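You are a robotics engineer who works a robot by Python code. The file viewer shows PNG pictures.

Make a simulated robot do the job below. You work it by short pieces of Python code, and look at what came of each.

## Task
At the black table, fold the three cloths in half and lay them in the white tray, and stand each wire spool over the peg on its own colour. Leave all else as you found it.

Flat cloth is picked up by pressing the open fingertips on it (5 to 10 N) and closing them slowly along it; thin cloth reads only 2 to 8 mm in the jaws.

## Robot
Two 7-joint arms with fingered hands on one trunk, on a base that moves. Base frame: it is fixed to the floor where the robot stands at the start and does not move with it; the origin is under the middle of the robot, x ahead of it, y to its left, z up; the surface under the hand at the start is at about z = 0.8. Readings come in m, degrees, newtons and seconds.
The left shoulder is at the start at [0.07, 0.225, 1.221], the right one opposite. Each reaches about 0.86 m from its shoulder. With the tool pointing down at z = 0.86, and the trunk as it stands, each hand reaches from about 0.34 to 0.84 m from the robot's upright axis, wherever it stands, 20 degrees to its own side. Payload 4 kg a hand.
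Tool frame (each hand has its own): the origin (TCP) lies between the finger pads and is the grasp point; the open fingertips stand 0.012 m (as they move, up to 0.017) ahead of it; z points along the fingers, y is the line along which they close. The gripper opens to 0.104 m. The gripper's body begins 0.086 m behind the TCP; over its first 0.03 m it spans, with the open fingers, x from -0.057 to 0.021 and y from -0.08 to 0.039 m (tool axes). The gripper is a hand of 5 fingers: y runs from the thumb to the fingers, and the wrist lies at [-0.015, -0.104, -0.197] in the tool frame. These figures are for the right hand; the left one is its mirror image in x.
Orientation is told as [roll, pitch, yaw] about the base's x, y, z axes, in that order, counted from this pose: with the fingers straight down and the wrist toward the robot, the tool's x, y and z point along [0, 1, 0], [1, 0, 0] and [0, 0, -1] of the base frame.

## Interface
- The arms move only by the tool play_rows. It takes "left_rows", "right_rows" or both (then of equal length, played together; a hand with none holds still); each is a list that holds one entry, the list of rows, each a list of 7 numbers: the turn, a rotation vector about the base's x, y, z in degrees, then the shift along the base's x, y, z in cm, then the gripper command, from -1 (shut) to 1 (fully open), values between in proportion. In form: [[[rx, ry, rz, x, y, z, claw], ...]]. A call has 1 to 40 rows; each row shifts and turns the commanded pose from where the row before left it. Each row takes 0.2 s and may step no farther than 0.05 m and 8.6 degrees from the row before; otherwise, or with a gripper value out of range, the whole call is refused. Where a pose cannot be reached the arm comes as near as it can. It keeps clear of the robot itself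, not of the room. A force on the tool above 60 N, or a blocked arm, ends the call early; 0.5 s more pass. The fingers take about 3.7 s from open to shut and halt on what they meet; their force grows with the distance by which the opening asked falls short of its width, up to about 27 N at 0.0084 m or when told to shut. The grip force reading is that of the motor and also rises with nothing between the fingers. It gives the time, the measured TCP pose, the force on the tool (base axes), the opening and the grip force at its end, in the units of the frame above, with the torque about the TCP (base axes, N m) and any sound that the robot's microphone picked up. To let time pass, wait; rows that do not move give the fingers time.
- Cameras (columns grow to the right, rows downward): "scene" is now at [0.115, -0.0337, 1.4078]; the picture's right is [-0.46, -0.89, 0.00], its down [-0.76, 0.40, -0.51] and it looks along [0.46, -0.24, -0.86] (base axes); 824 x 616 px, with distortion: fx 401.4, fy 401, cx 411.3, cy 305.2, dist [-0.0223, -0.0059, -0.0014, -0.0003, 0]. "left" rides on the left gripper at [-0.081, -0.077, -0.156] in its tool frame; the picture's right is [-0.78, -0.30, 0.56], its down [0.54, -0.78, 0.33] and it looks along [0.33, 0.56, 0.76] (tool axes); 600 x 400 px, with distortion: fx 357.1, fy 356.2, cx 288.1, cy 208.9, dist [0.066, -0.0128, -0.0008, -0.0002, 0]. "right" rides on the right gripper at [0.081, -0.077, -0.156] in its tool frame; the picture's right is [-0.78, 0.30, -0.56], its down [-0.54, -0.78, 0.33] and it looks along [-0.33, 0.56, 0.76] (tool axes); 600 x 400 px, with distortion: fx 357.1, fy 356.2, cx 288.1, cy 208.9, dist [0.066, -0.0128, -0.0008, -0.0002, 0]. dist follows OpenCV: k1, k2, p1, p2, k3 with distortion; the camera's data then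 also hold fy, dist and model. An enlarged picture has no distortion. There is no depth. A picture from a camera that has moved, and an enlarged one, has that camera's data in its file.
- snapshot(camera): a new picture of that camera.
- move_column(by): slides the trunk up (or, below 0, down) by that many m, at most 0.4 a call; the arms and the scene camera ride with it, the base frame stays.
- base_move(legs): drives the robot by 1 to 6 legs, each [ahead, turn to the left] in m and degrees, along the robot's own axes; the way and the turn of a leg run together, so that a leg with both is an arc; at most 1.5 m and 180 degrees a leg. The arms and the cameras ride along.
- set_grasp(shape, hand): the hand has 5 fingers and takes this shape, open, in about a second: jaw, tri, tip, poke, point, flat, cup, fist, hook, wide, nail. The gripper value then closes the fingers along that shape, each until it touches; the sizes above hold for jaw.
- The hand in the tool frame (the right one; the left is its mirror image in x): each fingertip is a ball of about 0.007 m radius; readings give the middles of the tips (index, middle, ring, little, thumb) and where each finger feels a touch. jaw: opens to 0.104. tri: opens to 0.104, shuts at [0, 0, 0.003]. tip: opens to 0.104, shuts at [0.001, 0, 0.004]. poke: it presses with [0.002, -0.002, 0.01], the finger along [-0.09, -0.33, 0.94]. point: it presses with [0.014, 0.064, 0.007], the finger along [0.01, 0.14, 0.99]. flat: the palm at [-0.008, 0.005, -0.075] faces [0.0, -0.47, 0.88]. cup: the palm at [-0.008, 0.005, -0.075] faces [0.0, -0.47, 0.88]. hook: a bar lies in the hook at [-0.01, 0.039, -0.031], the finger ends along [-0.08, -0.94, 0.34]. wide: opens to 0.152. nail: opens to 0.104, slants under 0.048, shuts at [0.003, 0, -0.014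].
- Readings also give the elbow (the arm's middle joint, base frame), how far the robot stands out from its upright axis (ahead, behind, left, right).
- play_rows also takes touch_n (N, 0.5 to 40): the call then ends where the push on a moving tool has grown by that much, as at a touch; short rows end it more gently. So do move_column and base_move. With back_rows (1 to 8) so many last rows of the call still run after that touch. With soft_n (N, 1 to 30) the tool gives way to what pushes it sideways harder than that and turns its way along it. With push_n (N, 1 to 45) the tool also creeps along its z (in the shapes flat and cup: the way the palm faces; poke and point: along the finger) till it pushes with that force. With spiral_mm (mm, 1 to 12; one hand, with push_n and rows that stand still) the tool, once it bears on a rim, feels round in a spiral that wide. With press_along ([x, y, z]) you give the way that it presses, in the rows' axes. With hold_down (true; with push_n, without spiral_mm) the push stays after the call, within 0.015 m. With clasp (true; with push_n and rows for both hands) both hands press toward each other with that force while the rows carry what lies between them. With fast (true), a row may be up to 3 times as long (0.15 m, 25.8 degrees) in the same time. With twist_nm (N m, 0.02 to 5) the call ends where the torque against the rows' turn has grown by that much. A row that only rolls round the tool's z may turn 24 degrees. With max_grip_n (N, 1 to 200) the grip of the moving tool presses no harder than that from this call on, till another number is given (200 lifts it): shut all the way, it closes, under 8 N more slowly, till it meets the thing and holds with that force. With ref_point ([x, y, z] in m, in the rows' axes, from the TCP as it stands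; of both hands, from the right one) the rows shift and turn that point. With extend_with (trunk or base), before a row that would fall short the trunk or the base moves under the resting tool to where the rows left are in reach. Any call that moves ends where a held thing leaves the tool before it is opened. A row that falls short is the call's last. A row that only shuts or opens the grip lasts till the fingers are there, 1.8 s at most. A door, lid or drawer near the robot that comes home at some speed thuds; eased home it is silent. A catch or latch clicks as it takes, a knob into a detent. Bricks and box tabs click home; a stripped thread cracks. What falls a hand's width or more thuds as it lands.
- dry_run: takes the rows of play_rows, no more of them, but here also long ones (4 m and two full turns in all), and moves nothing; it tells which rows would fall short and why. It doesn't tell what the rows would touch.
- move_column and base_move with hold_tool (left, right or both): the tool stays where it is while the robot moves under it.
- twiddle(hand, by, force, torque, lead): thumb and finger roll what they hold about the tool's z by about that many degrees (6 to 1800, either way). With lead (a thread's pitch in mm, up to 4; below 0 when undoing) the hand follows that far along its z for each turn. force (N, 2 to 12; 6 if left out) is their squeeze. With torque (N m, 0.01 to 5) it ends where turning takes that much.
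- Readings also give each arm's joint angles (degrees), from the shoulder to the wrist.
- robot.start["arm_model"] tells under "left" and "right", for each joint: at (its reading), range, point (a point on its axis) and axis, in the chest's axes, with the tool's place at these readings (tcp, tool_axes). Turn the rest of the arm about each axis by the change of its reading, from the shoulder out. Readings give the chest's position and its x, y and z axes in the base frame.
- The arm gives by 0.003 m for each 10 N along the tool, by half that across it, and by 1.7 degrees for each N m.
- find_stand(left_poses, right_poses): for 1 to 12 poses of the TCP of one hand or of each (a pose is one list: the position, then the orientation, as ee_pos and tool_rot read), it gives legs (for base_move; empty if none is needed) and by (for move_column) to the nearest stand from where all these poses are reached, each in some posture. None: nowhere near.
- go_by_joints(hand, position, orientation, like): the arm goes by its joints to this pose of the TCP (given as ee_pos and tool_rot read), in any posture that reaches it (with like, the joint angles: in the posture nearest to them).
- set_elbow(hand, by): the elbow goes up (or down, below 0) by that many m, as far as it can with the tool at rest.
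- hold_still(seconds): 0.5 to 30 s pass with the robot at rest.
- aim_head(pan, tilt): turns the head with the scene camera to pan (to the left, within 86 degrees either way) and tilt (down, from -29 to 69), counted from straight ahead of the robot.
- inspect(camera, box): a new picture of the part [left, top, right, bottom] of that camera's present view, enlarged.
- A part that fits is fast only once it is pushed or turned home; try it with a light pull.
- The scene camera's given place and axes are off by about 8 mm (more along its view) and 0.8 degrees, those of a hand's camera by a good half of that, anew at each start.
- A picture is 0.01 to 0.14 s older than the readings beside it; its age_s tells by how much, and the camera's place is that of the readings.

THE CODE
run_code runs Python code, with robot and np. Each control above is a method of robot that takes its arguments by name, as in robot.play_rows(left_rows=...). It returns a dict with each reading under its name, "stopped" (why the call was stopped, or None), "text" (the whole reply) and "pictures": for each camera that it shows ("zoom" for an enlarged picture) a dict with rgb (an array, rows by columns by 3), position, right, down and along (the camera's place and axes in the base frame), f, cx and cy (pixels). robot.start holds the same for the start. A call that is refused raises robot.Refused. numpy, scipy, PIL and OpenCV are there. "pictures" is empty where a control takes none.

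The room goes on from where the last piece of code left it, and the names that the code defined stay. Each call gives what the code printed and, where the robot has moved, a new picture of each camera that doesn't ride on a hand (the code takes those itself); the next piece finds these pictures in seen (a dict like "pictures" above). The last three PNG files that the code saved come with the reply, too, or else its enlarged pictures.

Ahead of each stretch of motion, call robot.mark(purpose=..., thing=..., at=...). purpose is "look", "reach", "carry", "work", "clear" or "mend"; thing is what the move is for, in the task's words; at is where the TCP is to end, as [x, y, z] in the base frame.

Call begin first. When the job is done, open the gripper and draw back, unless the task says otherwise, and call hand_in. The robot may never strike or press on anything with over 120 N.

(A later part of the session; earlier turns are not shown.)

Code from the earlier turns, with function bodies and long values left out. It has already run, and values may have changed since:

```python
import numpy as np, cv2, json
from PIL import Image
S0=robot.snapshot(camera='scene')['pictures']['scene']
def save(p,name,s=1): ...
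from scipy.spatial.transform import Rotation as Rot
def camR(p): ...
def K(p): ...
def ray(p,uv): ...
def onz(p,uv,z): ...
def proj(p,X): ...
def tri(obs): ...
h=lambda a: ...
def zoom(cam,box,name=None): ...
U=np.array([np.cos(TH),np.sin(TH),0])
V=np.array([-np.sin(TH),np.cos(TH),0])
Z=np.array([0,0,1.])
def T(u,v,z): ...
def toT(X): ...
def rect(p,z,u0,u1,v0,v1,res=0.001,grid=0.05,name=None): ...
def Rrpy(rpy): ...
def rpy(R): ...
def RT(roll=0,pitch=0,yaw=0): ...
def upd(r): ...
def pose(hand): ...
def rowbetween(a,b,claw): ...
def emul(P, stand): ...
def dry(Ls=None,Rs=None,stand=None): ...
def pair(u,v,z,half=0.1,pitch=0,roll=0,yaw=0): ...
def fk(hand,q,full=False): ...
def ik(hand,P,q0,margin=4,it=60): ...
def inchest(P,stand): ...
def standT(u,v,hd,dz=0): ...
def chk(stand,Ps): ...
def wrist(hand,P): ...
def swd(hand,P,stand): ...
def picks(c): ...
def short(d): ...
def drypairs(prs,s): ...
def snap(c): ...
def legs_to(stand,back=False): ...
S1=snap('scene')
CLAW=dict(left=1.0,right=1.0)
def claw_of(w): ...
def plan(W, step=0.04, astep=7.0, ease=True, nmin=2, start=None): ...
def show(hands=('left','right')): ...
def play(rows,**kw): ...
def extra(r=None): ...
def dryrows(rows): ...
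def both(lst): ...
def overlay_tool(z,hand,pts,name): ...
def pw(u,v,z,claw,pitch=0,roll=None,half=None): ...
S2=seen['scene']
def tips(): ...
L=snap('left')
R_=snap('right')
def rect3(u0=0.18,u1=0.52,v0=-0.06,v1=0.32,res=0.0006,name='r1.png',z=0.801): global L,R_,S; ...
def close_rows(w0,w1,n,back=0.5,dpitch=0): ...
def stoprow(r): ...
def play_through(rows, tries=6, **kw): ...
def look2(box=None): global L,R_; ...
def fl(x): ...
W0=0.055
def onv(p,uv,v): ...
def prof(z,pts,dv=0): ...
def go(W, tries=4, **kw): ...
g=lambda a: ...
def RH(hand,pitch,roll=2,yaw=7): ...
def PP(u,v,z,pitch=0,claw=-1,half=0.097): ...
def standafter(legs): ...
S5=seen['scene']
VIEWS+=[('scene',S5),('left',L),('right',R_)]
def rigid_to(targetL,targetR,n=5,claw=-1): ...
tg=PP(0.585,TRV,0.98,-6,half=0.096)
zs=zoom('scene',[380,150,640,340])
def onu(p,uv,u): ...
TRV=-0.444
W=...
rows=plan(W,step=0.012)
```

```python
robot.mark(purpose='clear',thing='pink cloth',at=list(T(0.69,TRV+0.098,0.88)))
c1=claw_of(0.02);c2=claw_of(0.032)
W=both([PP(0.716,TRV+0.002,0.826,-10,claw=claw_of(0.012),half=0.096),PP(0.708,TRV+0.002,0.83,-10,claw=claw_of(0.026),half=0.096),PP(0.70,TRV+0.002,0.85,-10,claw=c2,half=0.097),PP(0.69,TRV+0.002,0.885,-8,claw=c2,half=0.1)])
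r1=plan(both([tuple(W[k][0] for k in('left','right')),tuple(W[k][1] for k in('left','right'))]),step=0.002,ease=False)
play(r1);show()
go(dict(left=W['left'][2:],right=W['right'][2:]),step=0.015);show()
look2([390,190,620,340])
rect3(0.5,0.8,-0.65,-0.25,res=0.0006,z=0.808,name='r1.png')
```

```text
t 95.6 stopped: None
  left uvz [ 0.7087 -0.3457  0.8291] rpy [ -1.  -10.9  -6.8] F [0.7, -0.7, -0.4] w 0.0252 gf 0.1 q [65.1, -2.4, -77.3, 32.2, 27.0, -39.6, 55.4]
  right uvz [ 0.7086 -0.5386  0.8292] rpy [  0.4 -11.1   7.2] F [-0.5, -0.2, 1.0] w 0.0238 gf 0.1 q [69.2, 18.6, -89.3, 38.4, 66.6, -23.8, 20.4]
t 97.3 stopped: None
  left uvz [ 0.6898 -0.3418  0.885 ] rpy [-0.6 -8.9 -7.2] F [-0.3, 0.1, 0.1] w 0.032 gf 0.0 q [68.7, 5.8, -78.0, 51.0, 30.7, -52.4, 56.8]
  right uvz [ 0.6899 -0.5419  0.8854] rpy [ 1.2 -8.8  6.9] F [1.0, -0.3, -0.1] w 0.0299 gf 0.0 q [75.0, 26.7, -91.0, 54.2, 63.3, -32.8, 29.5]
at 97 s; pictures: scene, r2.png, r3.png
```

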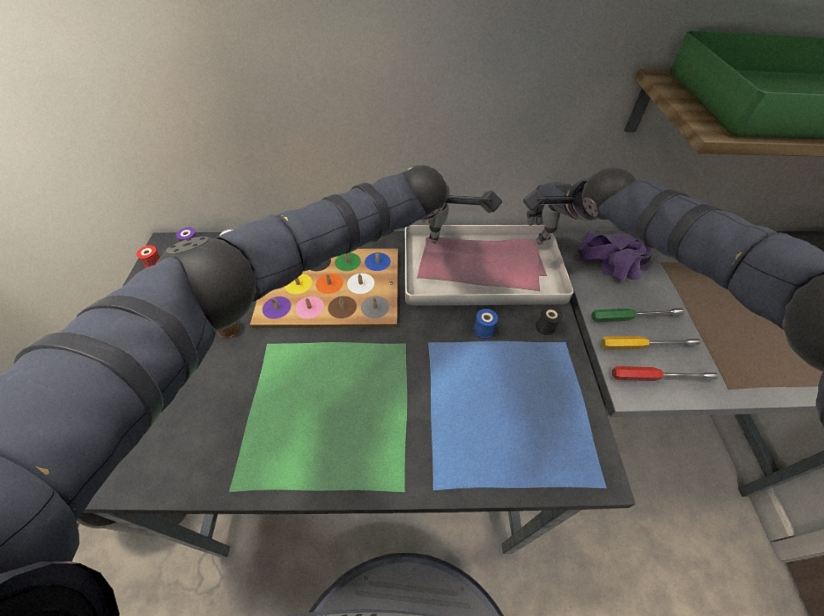

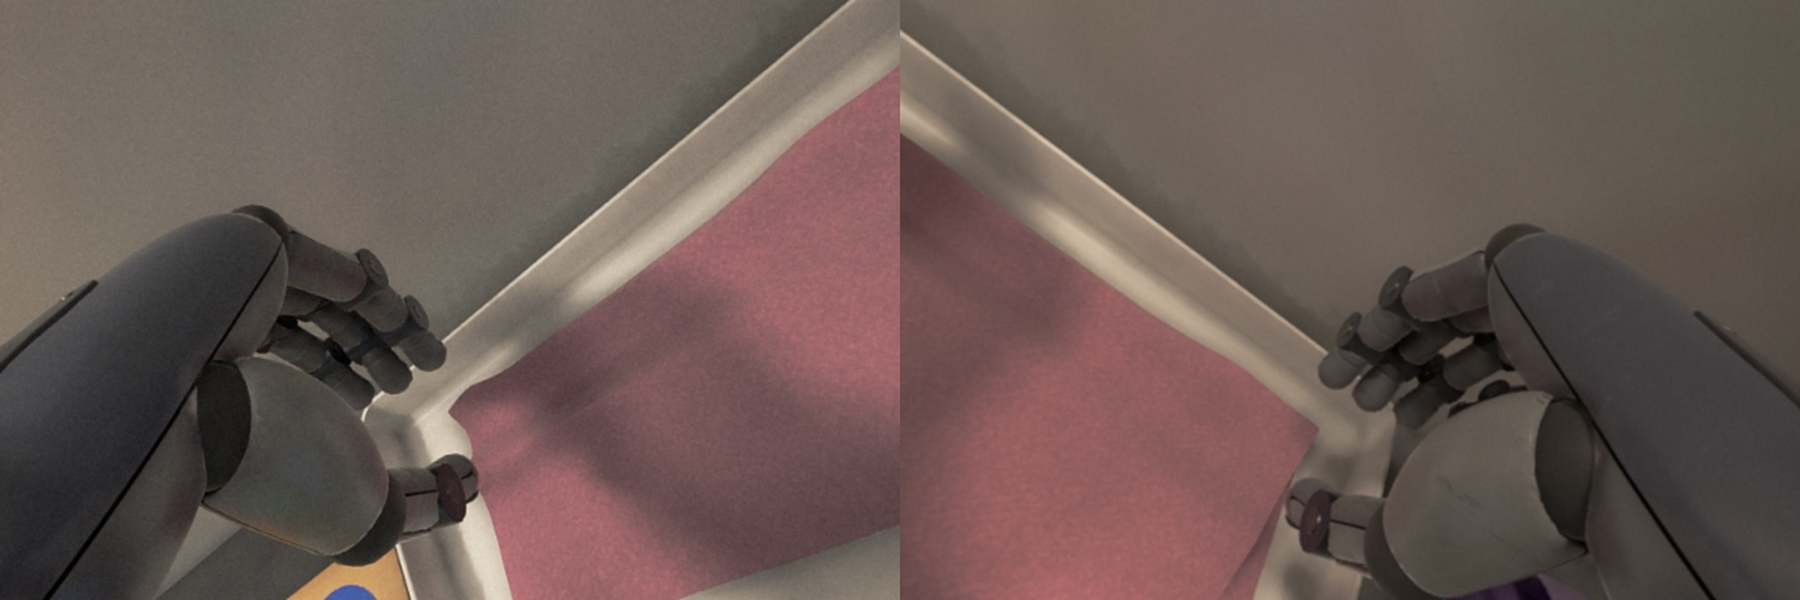

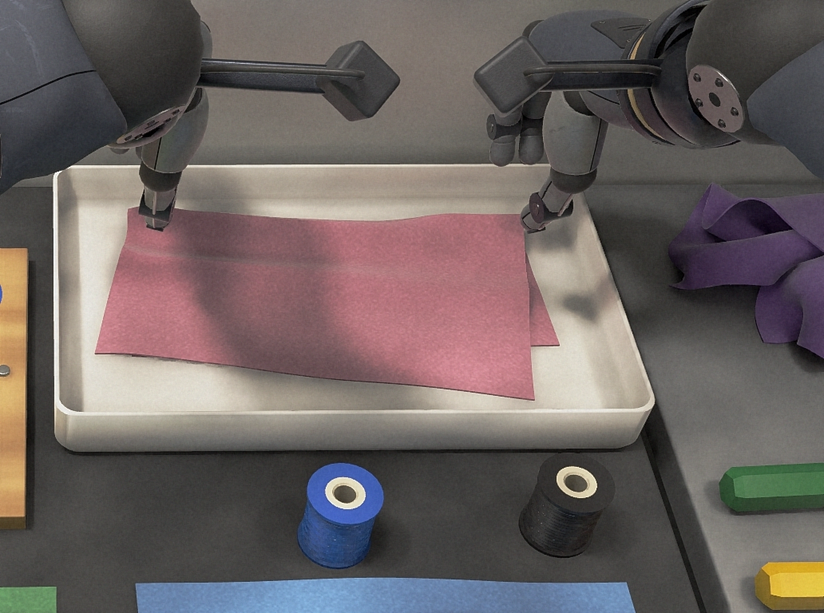

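```python
zs=zoom('scene',[390,190,620,340])
rect(zs,0.806,0.54,0.78,-0.63,-0.27,res=0.0003,name='a.png',grid=0.02)
for n,q in dict(topL=(95,353),topR=(534,400),botR=(559,346),foldL=(129,208),foldR=(523,215)).items(): print(n,toT(onz(zs,q,0.806)))
```

```text
topL [ 0.6249 -0.307   0.806 ]
topR [ 0.5898 -0.5518  0.806 ]
botR [ 0.6304 -0.5742  0.806 ]
foldL [ 0.7465 -0.3292  0.806 ]
foldR [ 0.7403 -0.5746  0.806 ]
at 97 s; pictures: a.png
```

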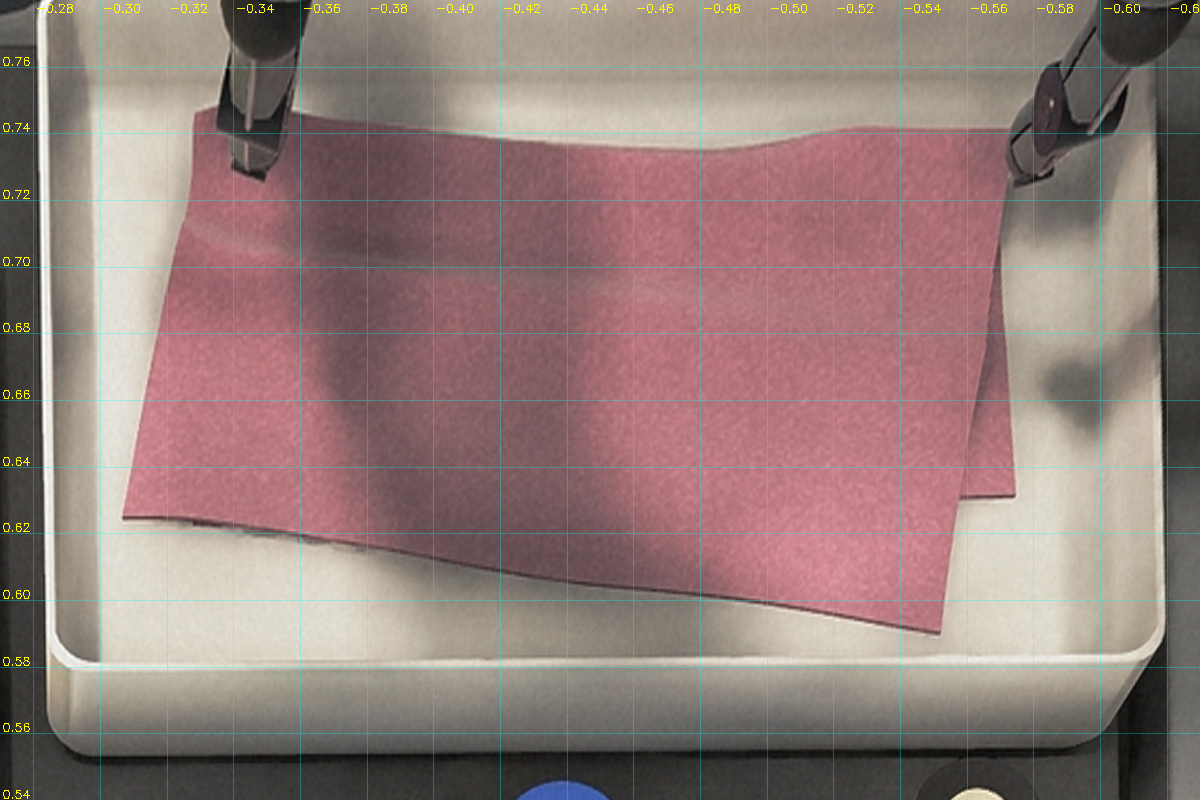

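```python
S6=snap('scene')
def corners(p,col,box,z=0.802,res=0.0005):
    im=rect(p,z,*box,res=res,grid=0).astype(float);r_,g_,b_=im[...,0],im[...,1],im[...,2]
    m={'green':(g_>r_+18)&(g_>b_+18),'blue':(b_>r_+25)&(b_>g_+8),'pink':(r_>g_+25)}[col].astype(np.uint8)
    n,lab,st,_=cv2.connectedComponentsWithStats(m);k=1+np.argmax(st[1:,4]);ys,xs=np.nonzero(lab==k)
    us=box[1]-ys*res;vs=box[3]-xs*res
    return {nm:(round(us[i],4),round(vs[i],4)) for nm,i in(('FL',np.argmax(us+vs)),('FR',np.argmax(us-vs)),('NL',np.argmax(-us+vs)),('NR',np.argmax(-us-vs)))}
for p in(S5,S1,S0):
    print({k:tuple(map(float,v)) for k,v in corners(p,'green',(0.18,0.49,-0.31,-0.01)).items()})
print({k:tuple(map(float,v)) for k,v in corners(S6,'blue',(0.18,0.478,-0.61,-0.31)).items()})
Rf=RT(1,14,5);cw=claw_of(0.012)
tipoff=Rf@np.array([-0.0025,0.013,0.004])
P0=T(0.603,-0.522,0.805+0.007+0.006)-tipoff;print(toT(P0))
cS=claw_of(0.055)
Wr=[(T(0.62,-0.528,0.875),RT(1,8,6),cw),(P0+[0,0,0.02],Rf,cw),(P0,Rf,cw)]
Wl=[(T(0.52,-0.19,0.90),RT(-4,-4,-3),claw_of(0.045)),(T(0.41,-0.085,0.885),RT(-5,-1.4,0),cS),(T(0.385,-0.068,0.87),RT(-5,-1.4,0),cS)]
rows=plan(dict(left=Wl,right=Wr),step=0.035);print(len(rows['left']),dryrows(rows))
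robot.mark(purpose='mend',thing='pink cloth',at=list(P0))
play(rows);show();tips()
look2([440,220,620,340])
```

```text
{'FL': (0.4675, -0.037), 'FR': (0.4675, -0.2815), 'NL': (0.2175, -0.034), 'NR': (0.2185, -0.286)}
{'FL': (0.4655, -0.039), 'FR': (0.467, -0.2875), 'NL': (0.2155, -0.038), 'NR': (0.217, -0.291)}
{'FL': (0.4685, -0.036), 'FR': (0.4675, -0.284), 'NL': (0.2165, -0.0355), 'NR': (0.2175, -0.2875)}
{'FL': (0.472, -0.3285), 'FR': (0.4725, -0.575), 'NL': (0.2215, -0.3265), 'NR': (0.223, -0.578)}
[ 0.5912 -0.5206  0.8251]
14 {'every row is in reach': ''}
t 100.6 stopped: None
  left uvz [ 0.3848 -0.068   0.8705] rpy [-5.3 -1.4  0.1] F [1.2, -0.5, 0.6] w 0.0541 gf 0.0 q [46.0, 74.8, -78.7, 133.5, 21.3, -60.1, 83.5]
  right uvz [ 0.591  -0.52    0.8256] rpy [ 0.9 14.2  5. ] F [-0.9, 0.2, 0.3] w 0.0124 gf 0.1 q [74.1, 26.4, -94.5, 60.5, 71.7, -52.5, 31.3]
left [0.17, 0.23, 0.37]
[[ 0.4188 -0.0741  0.8676]
 [ 0.4191 -0.0573  0.8658]
 [ 0.4198 -0.04    0.8691]
 [ 0.4219 -0.0233  0.8787]
 [ 0.3482 -0.0681  0.8666]]
right [0.0, 0.01, 0.01]
[[ 0.6027 -0.5133  0.8185]
 [ 0.6047 -0.5297  0.8185]
 [ 0.6067 -0.5467  0.8217]
 [ 0.6129 -0.5608  0.8322]
 [ 0.5768 -0.521   0.8254]]
at 101 s; pictures: scene, r2.png, r3.png
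```

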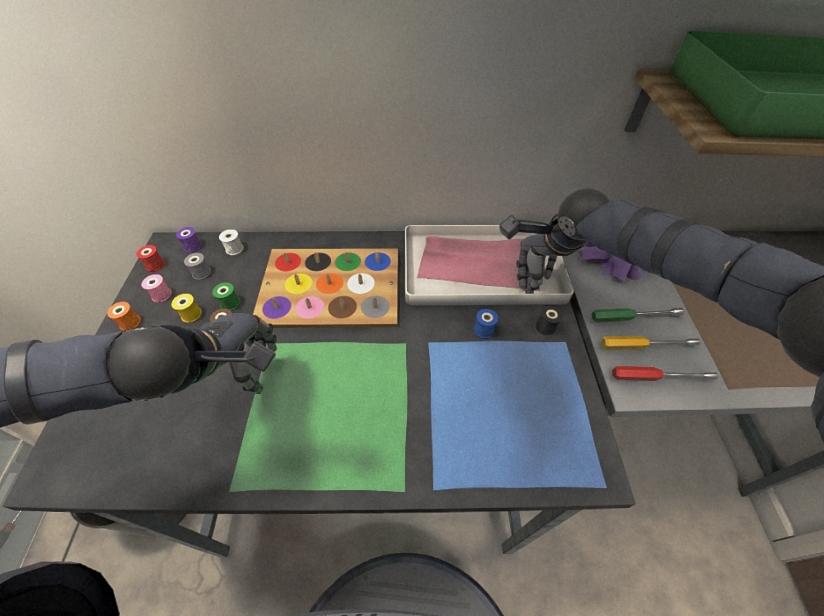

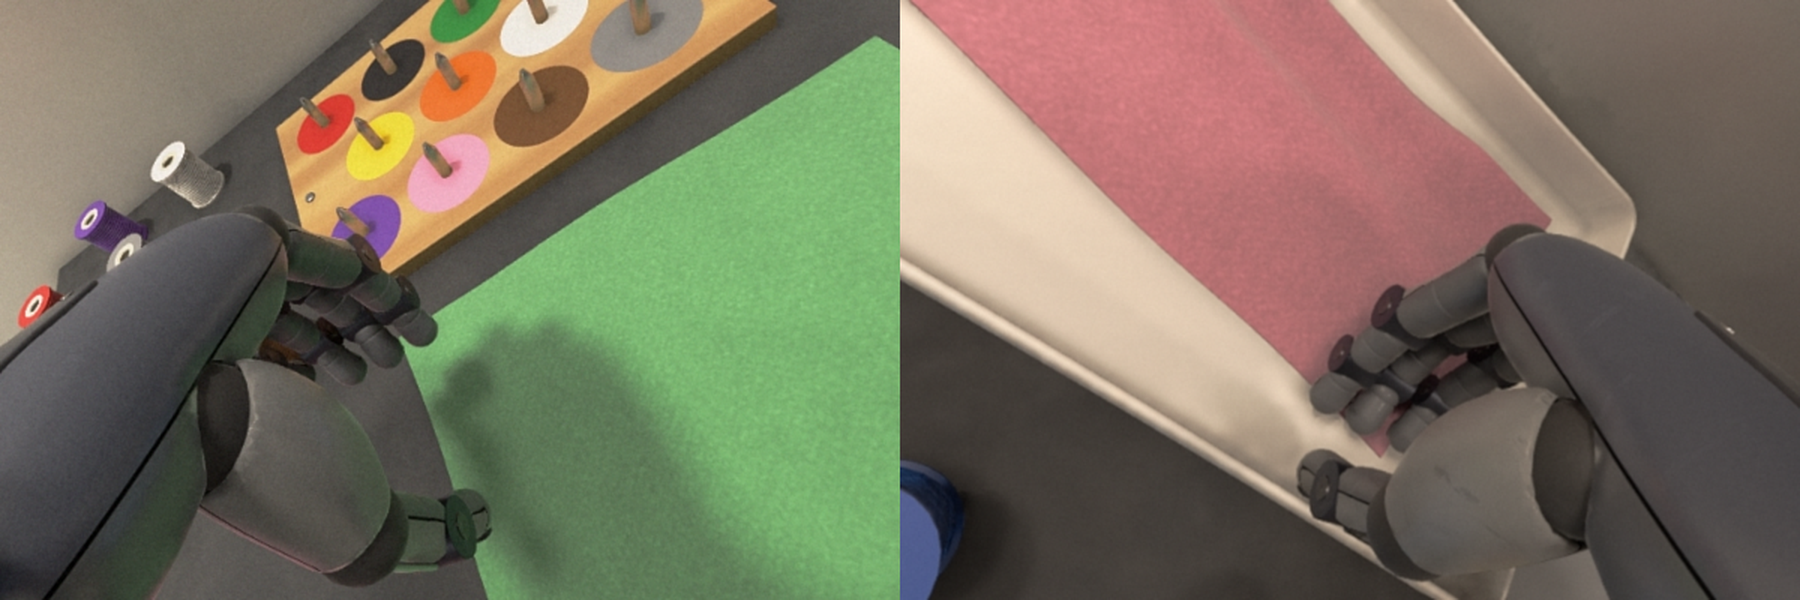

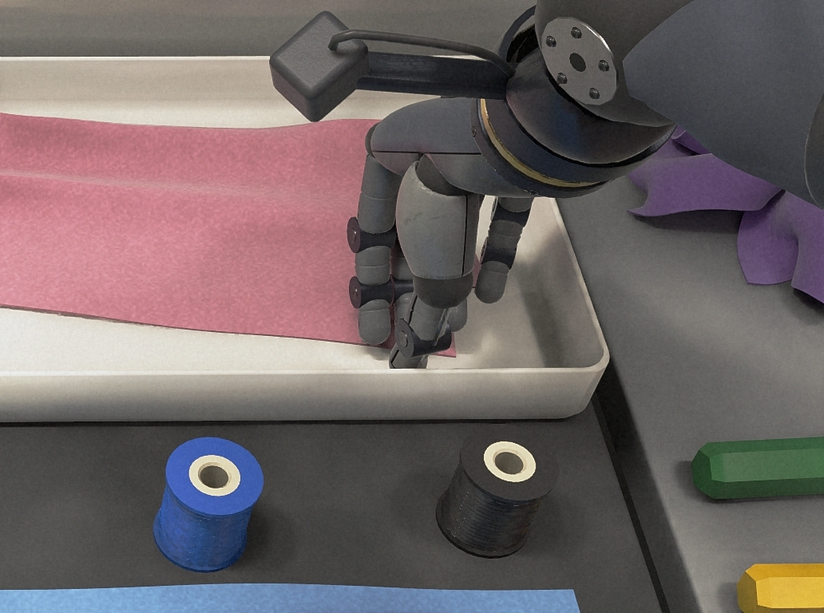

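```python
VIEWS+=[('left',L),('scene',seen['scene'])]
robot.mark(purpose='mend',thing='pink cloth',at=list(T(0.63,-0.54,0.82)))
n=8
rows=[fl([0,0,0]+list(U*0.7-Z*0.2)+[cw])]+[[0,0,0,0,0,0,cw]]*3+[fl([0,0,5/n]+list((U*3.1-V*1.9)/n)+[cw]) for i in range(n)]
r=play_through(dict(right=rows),push_n=3,press_along=[0,0,-1]);show(('right',));tips()
look2([400,200,620,340])
```

```text
t 103.5 stopped: None
  right uvz [ 0.6291 -0.5389  0.8192] rpy [ 1.1 13.9 10.2] F [-3.0, -0.6, 3.7] w 0.013 gf 0.0 q [72.2, 18.9, -89.3, 40.4, 80.4, -51.0, 8.7]
left [0.17, 0.12, 0.38]
[[ 0.4186 -0.074   0.868 ]
 [ 0.419  -0.0572  0.8662]
 [ 0.4196 -0.0399  0.8695]
 [ 0.4218 -0.0233  0.8791]
 [ 0.3481 -0.068   0.867 ]]
right [0.23, -0.11, -0.11]
[[ 0.6381 -0.5312  0.8132]
 [ 0.6437 -0.548   0.8122]
 [ 0.6472 -0.5641  0.8152]
 [ 0.6545 -0.5776  0.8258]
 [ 0.615  -0.5411  0.8189]]
at 103 s; pictures: scene, r2.png, r3.png
```

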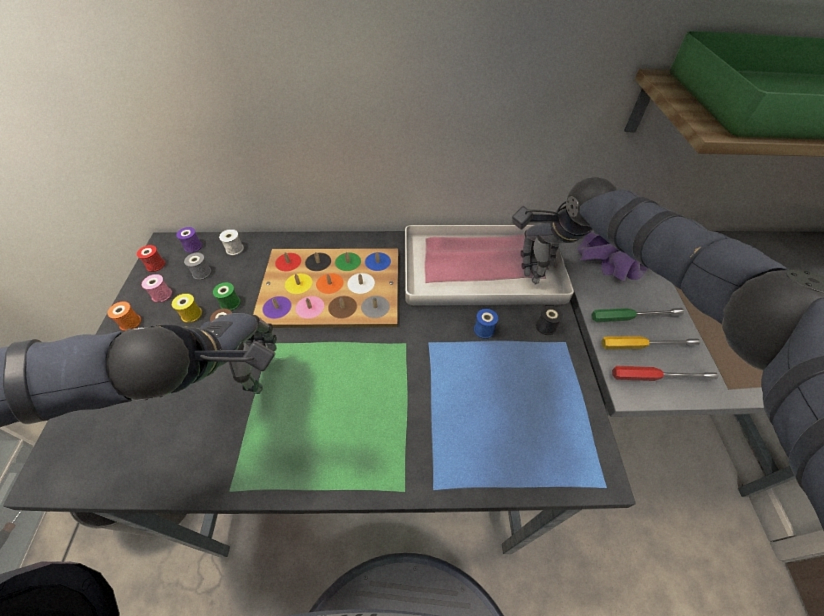

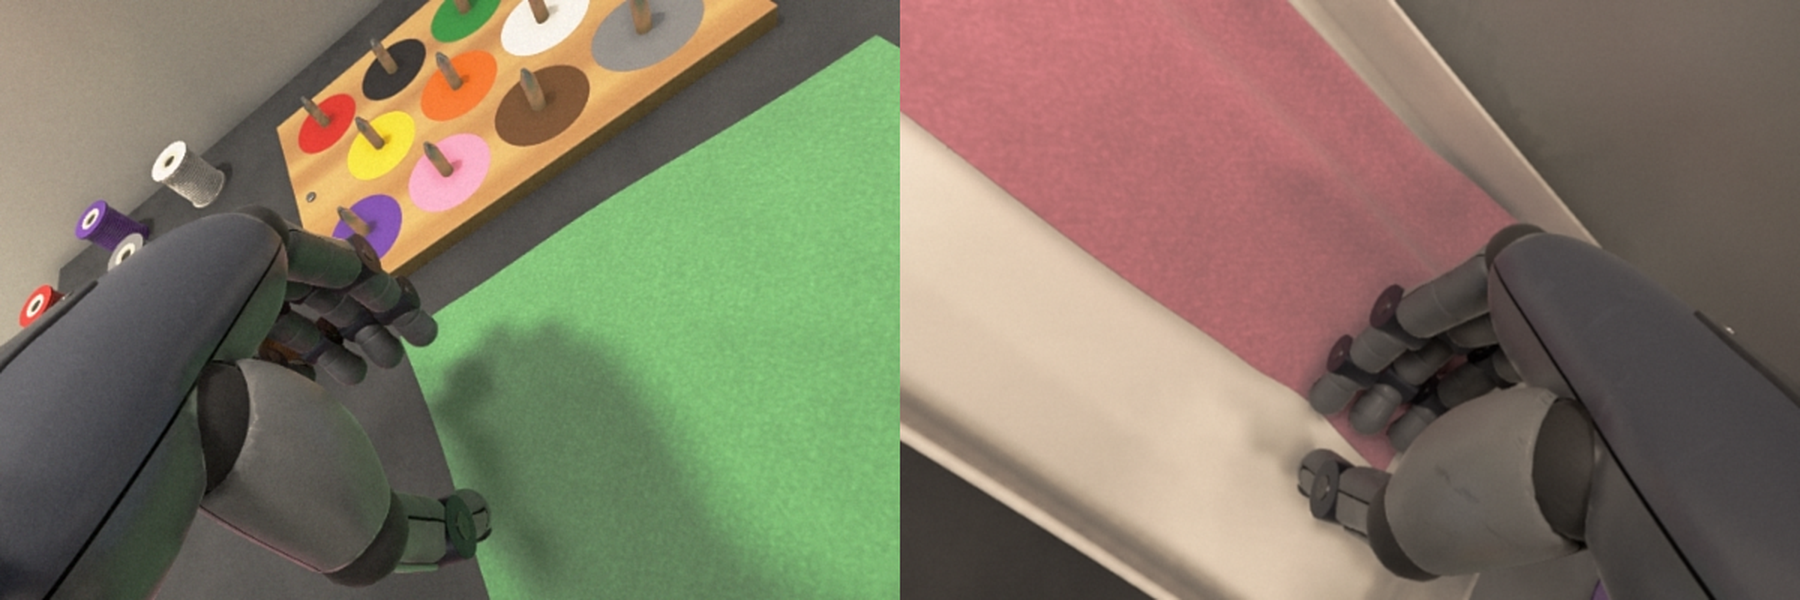

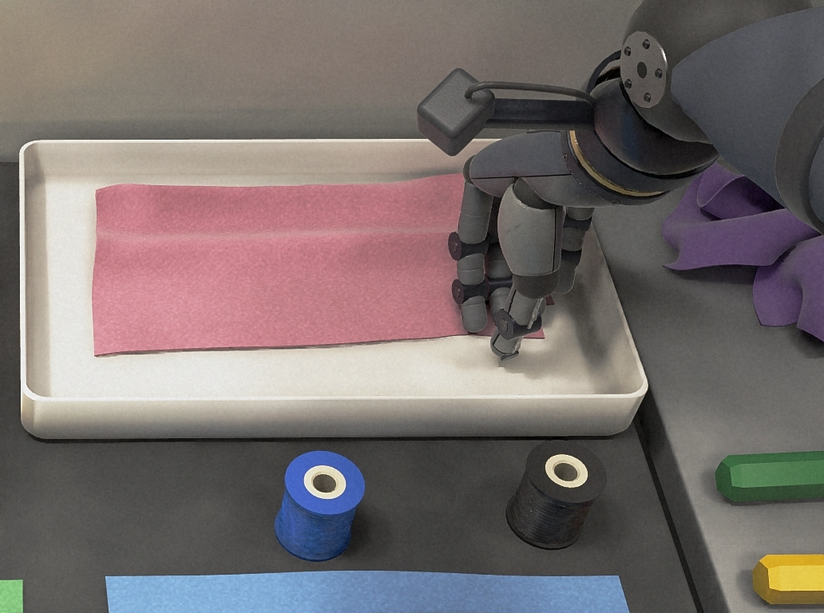

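```python
CLAW['right']=cw
GV=-0.163;GU=0.3785
robot.mark(purpose='reach',thing='green cloth',at=list(T(GU,GV-0.099,0.815)))
RL1=RT(-5,-1.4,0);RR1=RT(5,-1.4,0)
pr,Rr=pose('right');pl,Rl=pose('left')
Wr=[(pr+[0,0,0.03],Rr,claw_of(0.016)),(T(0.60,-0.51,0.892),RT(2,9,8),claw_of(0.025)),(T(0.47,-0.36,0.895),RT(4,2,3),cS),(T(GU+0.008,GV-0.103,0.86),RR1,cS),(T(GU,GV-0.099,0.818),RR1,cS)]
Wl=[(pl,Rl,cS),(pl,Rl,cS),(pl,Rl,cS),(T(GU+0.002,GV+0.099,0.855),RL1,cS),(T(GU,GV+0.099,0.818),RL1,cS)]
rows=plan(dict(left=Wl,right=Wr),step=0.035);print(len(rows['left']),dryrows(rows))
go(dict(left=Wl,right=Wr),step=0.035);show();tips()
zs=zoom('scene',[390,190,620,340])
rect(zs,0.806,0.54,0.78,-0.63,-0.27,res=0.0004,name='a.png',grid=0.02)
rect3(0.18,0.52,-0.35,0.03);look2()
VIEWS+=[('left',L),('right',R_),('scene',S)]
```

```text
16 {'every row is in reach': ''}
t 107.1 stopped: None
  left uvz [ 0.3784 -0.064   0.817 ] rpy [-4.8 -1.4  0. ] F [-0.4, -0.2, 0.7] w 0.0541 gf 0.0 q [39.7, 71.7, -81.2, 127.9, 11.3, -56.3, 87.8]
  right uvz [ 0.3786 -0.262   0.8154] rpy [ 5.  -1.2 -0.2] F [-0.1, 0.4, 1.0] w 0.0538 gf 0.0 q [63.1, 12.3, -103.4, 106.5, 20.0, -81.9, 102.9]
left [-0.06, 0.06, 0.28]
[[ 0.4123 -0.0701  0.814 ]
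 [ 0.4127 -0.0533  0.8124]
 [ 0.4134 -0.0361  0.8158]
 [ 0.4156 -0.0195  0.8256]
 [ 0.3418 -0.064   0.8131]]
right [0.17, 0.04, 0.0]
[[ 0.4124 -0.255   0.8128]
 [ 0.4123 -0.2725  0.8105]
 [ 0.413  -0.2898  0.8132]
 [ 0.416  -0.305   0.8246]
 [ 0.3438 -0.2621  0.8112]]
at 107 s; pictures: scene, a.png, r1.png, r2.png
```

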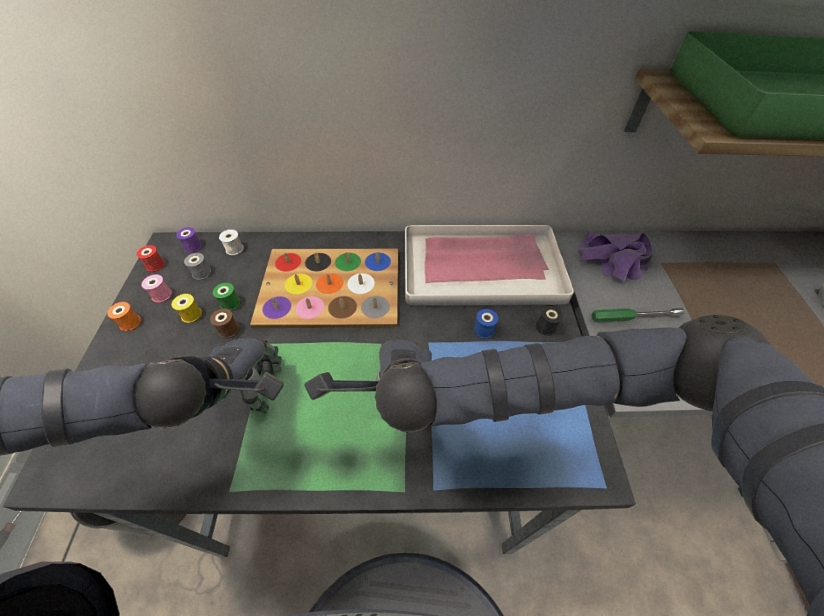

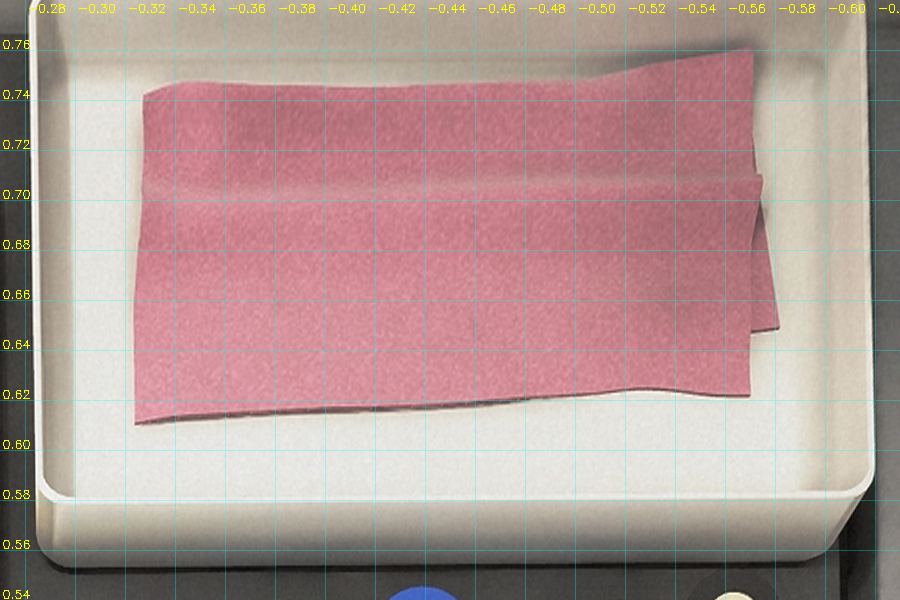

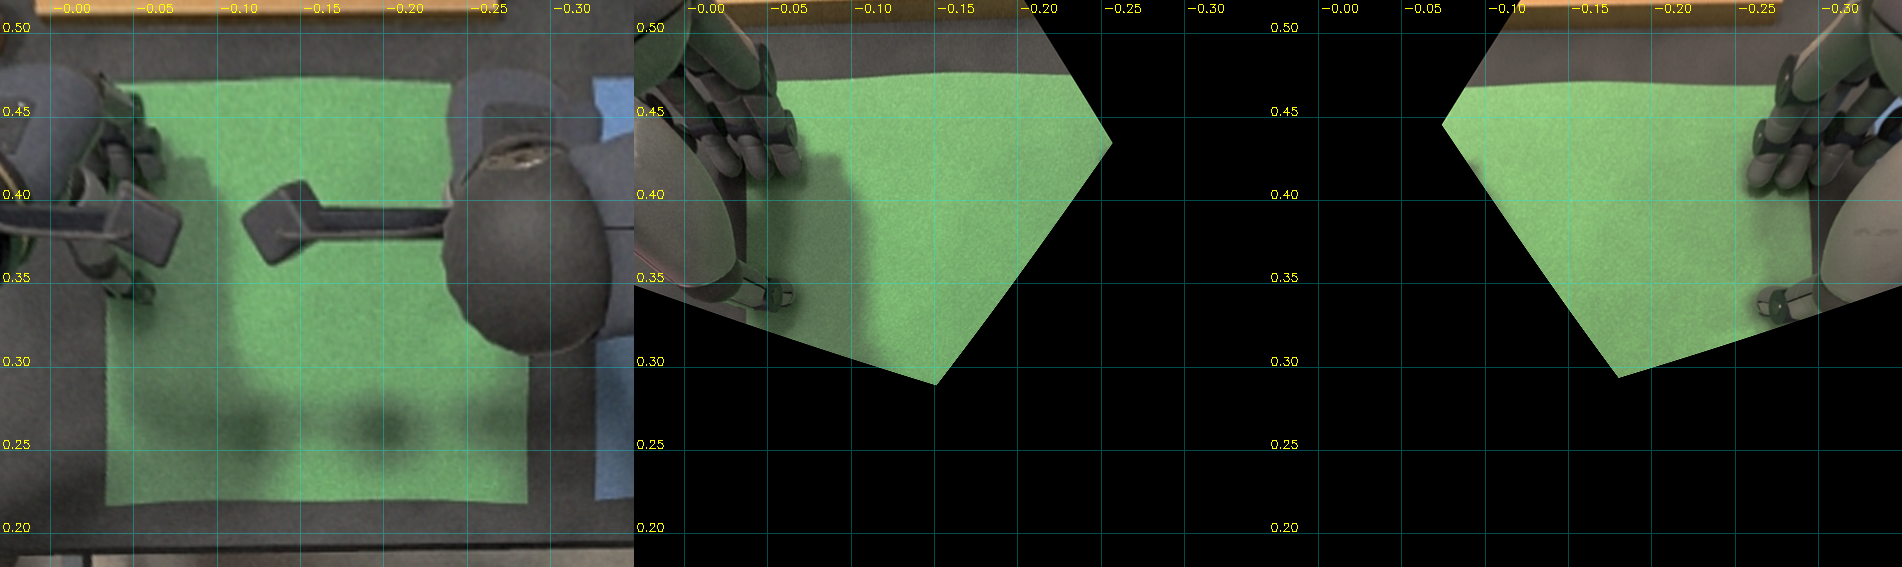

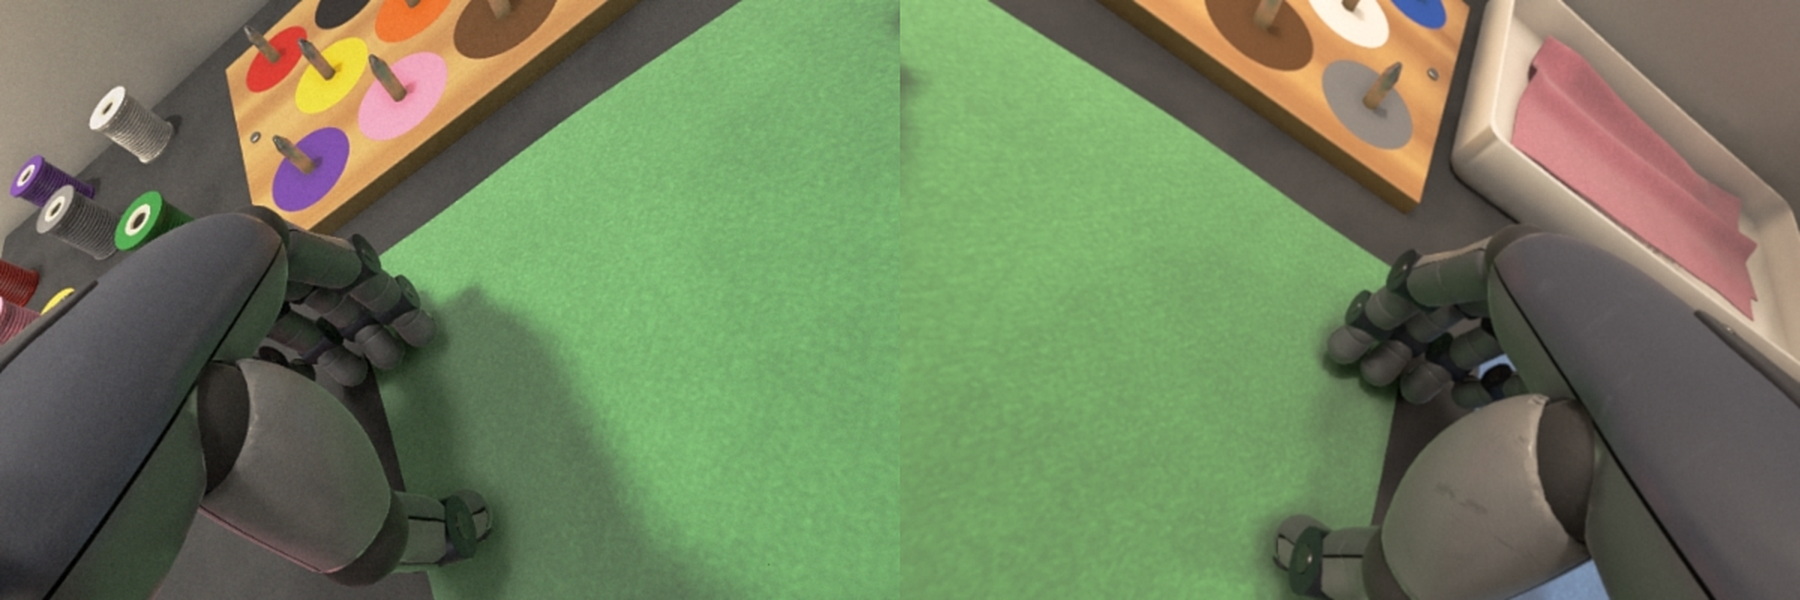

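```python
robot.mark(purpose='work',thing='green cloth',at=list(T(GU-0.016,GV-0.099,0.812)))
rows=[[0,0,0,0,0,0,cS]]*3+close_rows(W0,0.022,10,back=0.5,dpitch=-0.2)
r=play_through(dict(left=rows,right=rows),push_n=4.5);show();tips()
rect3(0.18,0.52,-0.35,0.03);look2([215,340,425,500])
```

```text
t 110.2 stopped: None
  left uvz [ 0.3636 -0.0646  0.8128] rpy [-4.7 -1.7  0. ] F [2.6, -1.0, 5.5] w 0.0236 gf 0.1 q [37.3, 72.3, -81.6, 129.5, 7.7, -56.9, 90.1]
  right uvz [ 0.3639 -0.2617  0.8127] rpy [ 5.  -1.6 -0.1] F [3.7, -0.3, 6.1] w 0.0252 gf 10.4 q [61.8, 12.3, -104.1, 108.5, 18.0, -83.9, 104.1]
left [0.15, -0.27, 0.29]
[[ 0.3822 -0.0709  0.81  ]
 [ 0.3852 -0.0532  0.8096]
 [ 0.3818 -0.038   0.811 ]
 [ 0.3821 -0.0215  0.822 ]
 [ 0.3484 -0.0649  0.8101]]
right [0.28, 0.08, -0.09]
[[ 0.3798 -0.2561  0.8112]
 [ 0.3889 -0.2709  0.8084]
 [ 0.3812 -0.2897  0.8106]
 [ 0.3812 -0.3061  0.8218]
 [ 0.3513 -0.2604  0.8103]]
at 111 s; pictures: scene, r1.png, r2.png, r3.png
```

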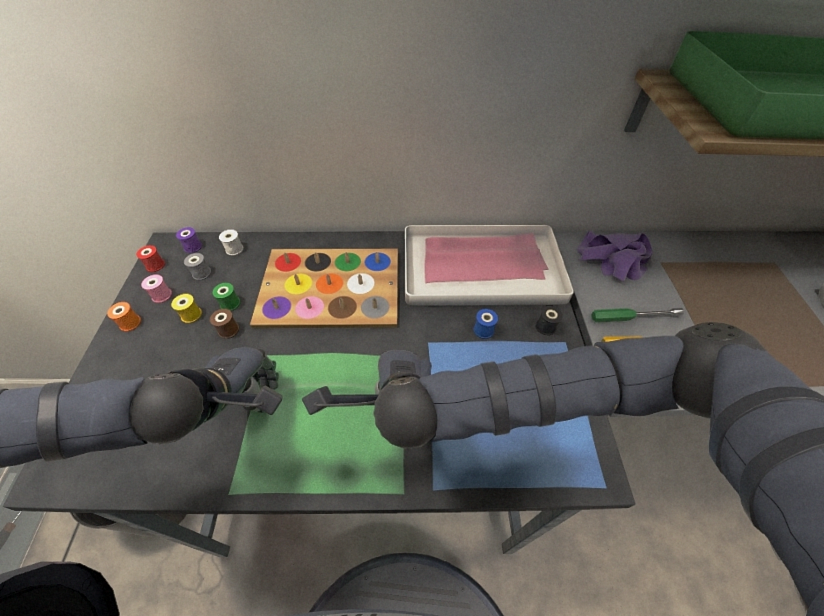

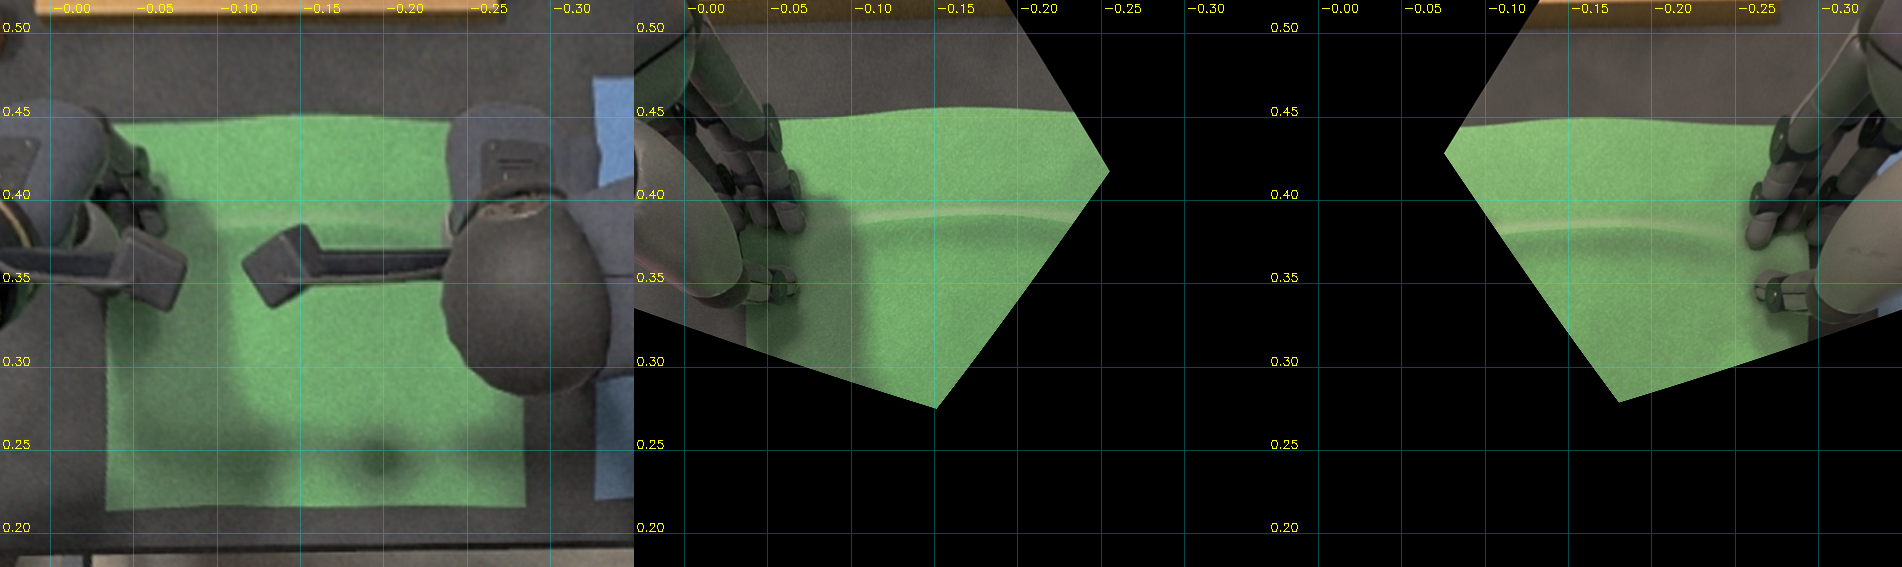

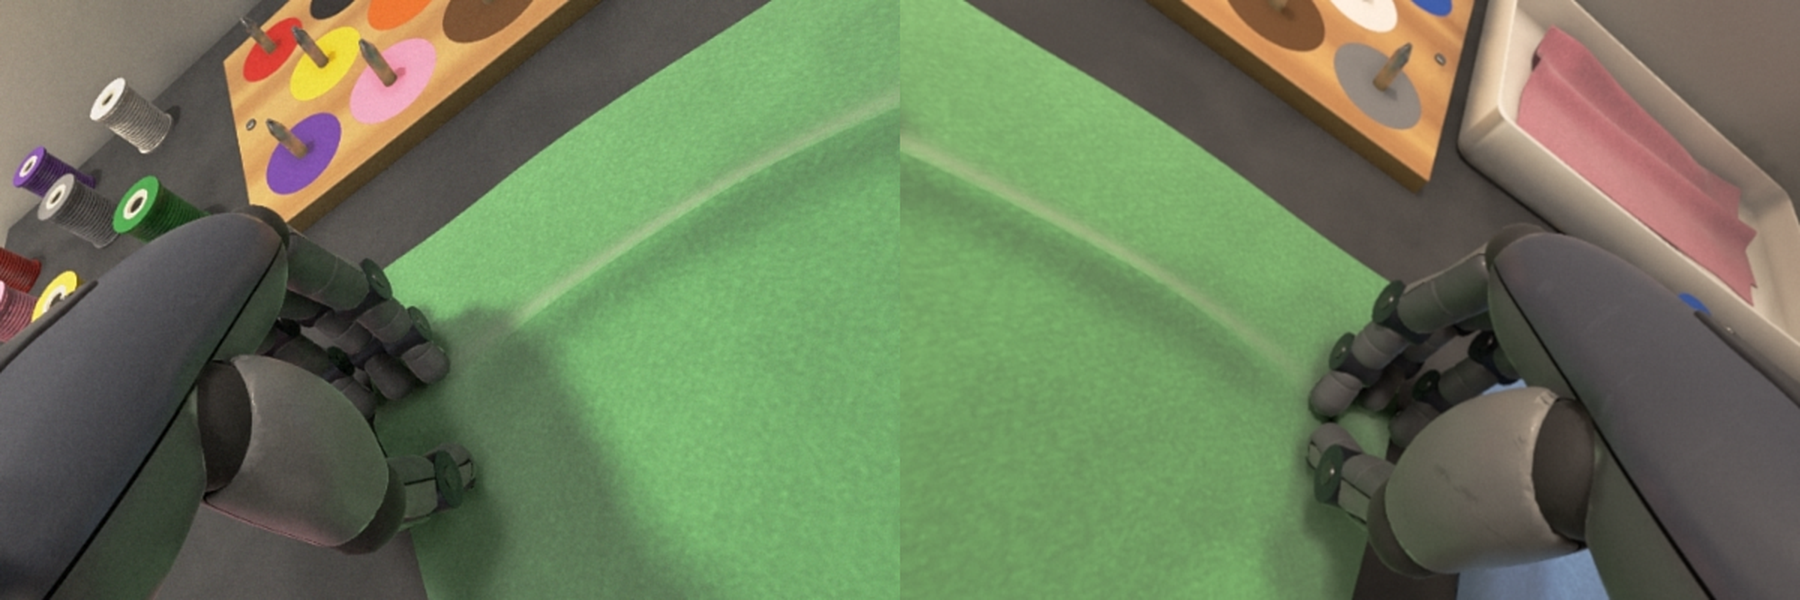

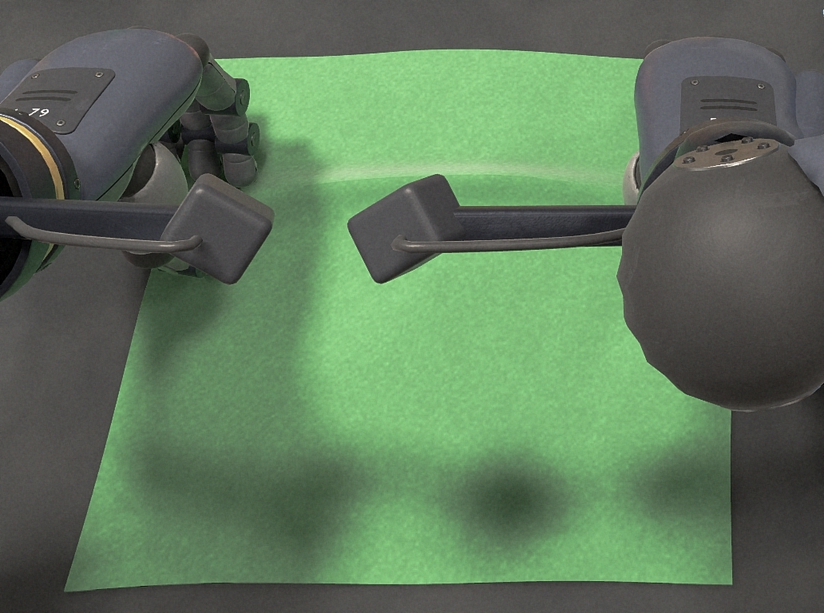

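```python
upd(robot.hold_still(seconds=0.5));tips()
zoom('left',[210,170,400,380],'a.png')
zoom('right',[200,170,390,380],'b.png')
zoom('scene',[225,345,305,430],'c.png')
```

```text
left [0.02, -0.05, 0.23]
[[ 0.3814 -0.0711  0.8103]
 [ 0.3767 -0.0544  0.8097]
 [ 0.3819 -0.0379  0.8111]
 [ 0.3826 -0.0217  0.8224]
 [ 0.3432 -0.0654  0.81  ]]
right [0.1, -0.14, -0.03]
[[ 0.3817 -0.2551  0.8106]
 [ 0.3838 -0.2724  0.808 ]
 [ 0.3822 -0.288   0.8119]
 [ 0.3851 -0.3052  0.8222]
 [ 0.3453 -0.2618  0.8101]]
at 111 s; pictures: scene, a.png, b.png, c.png
```

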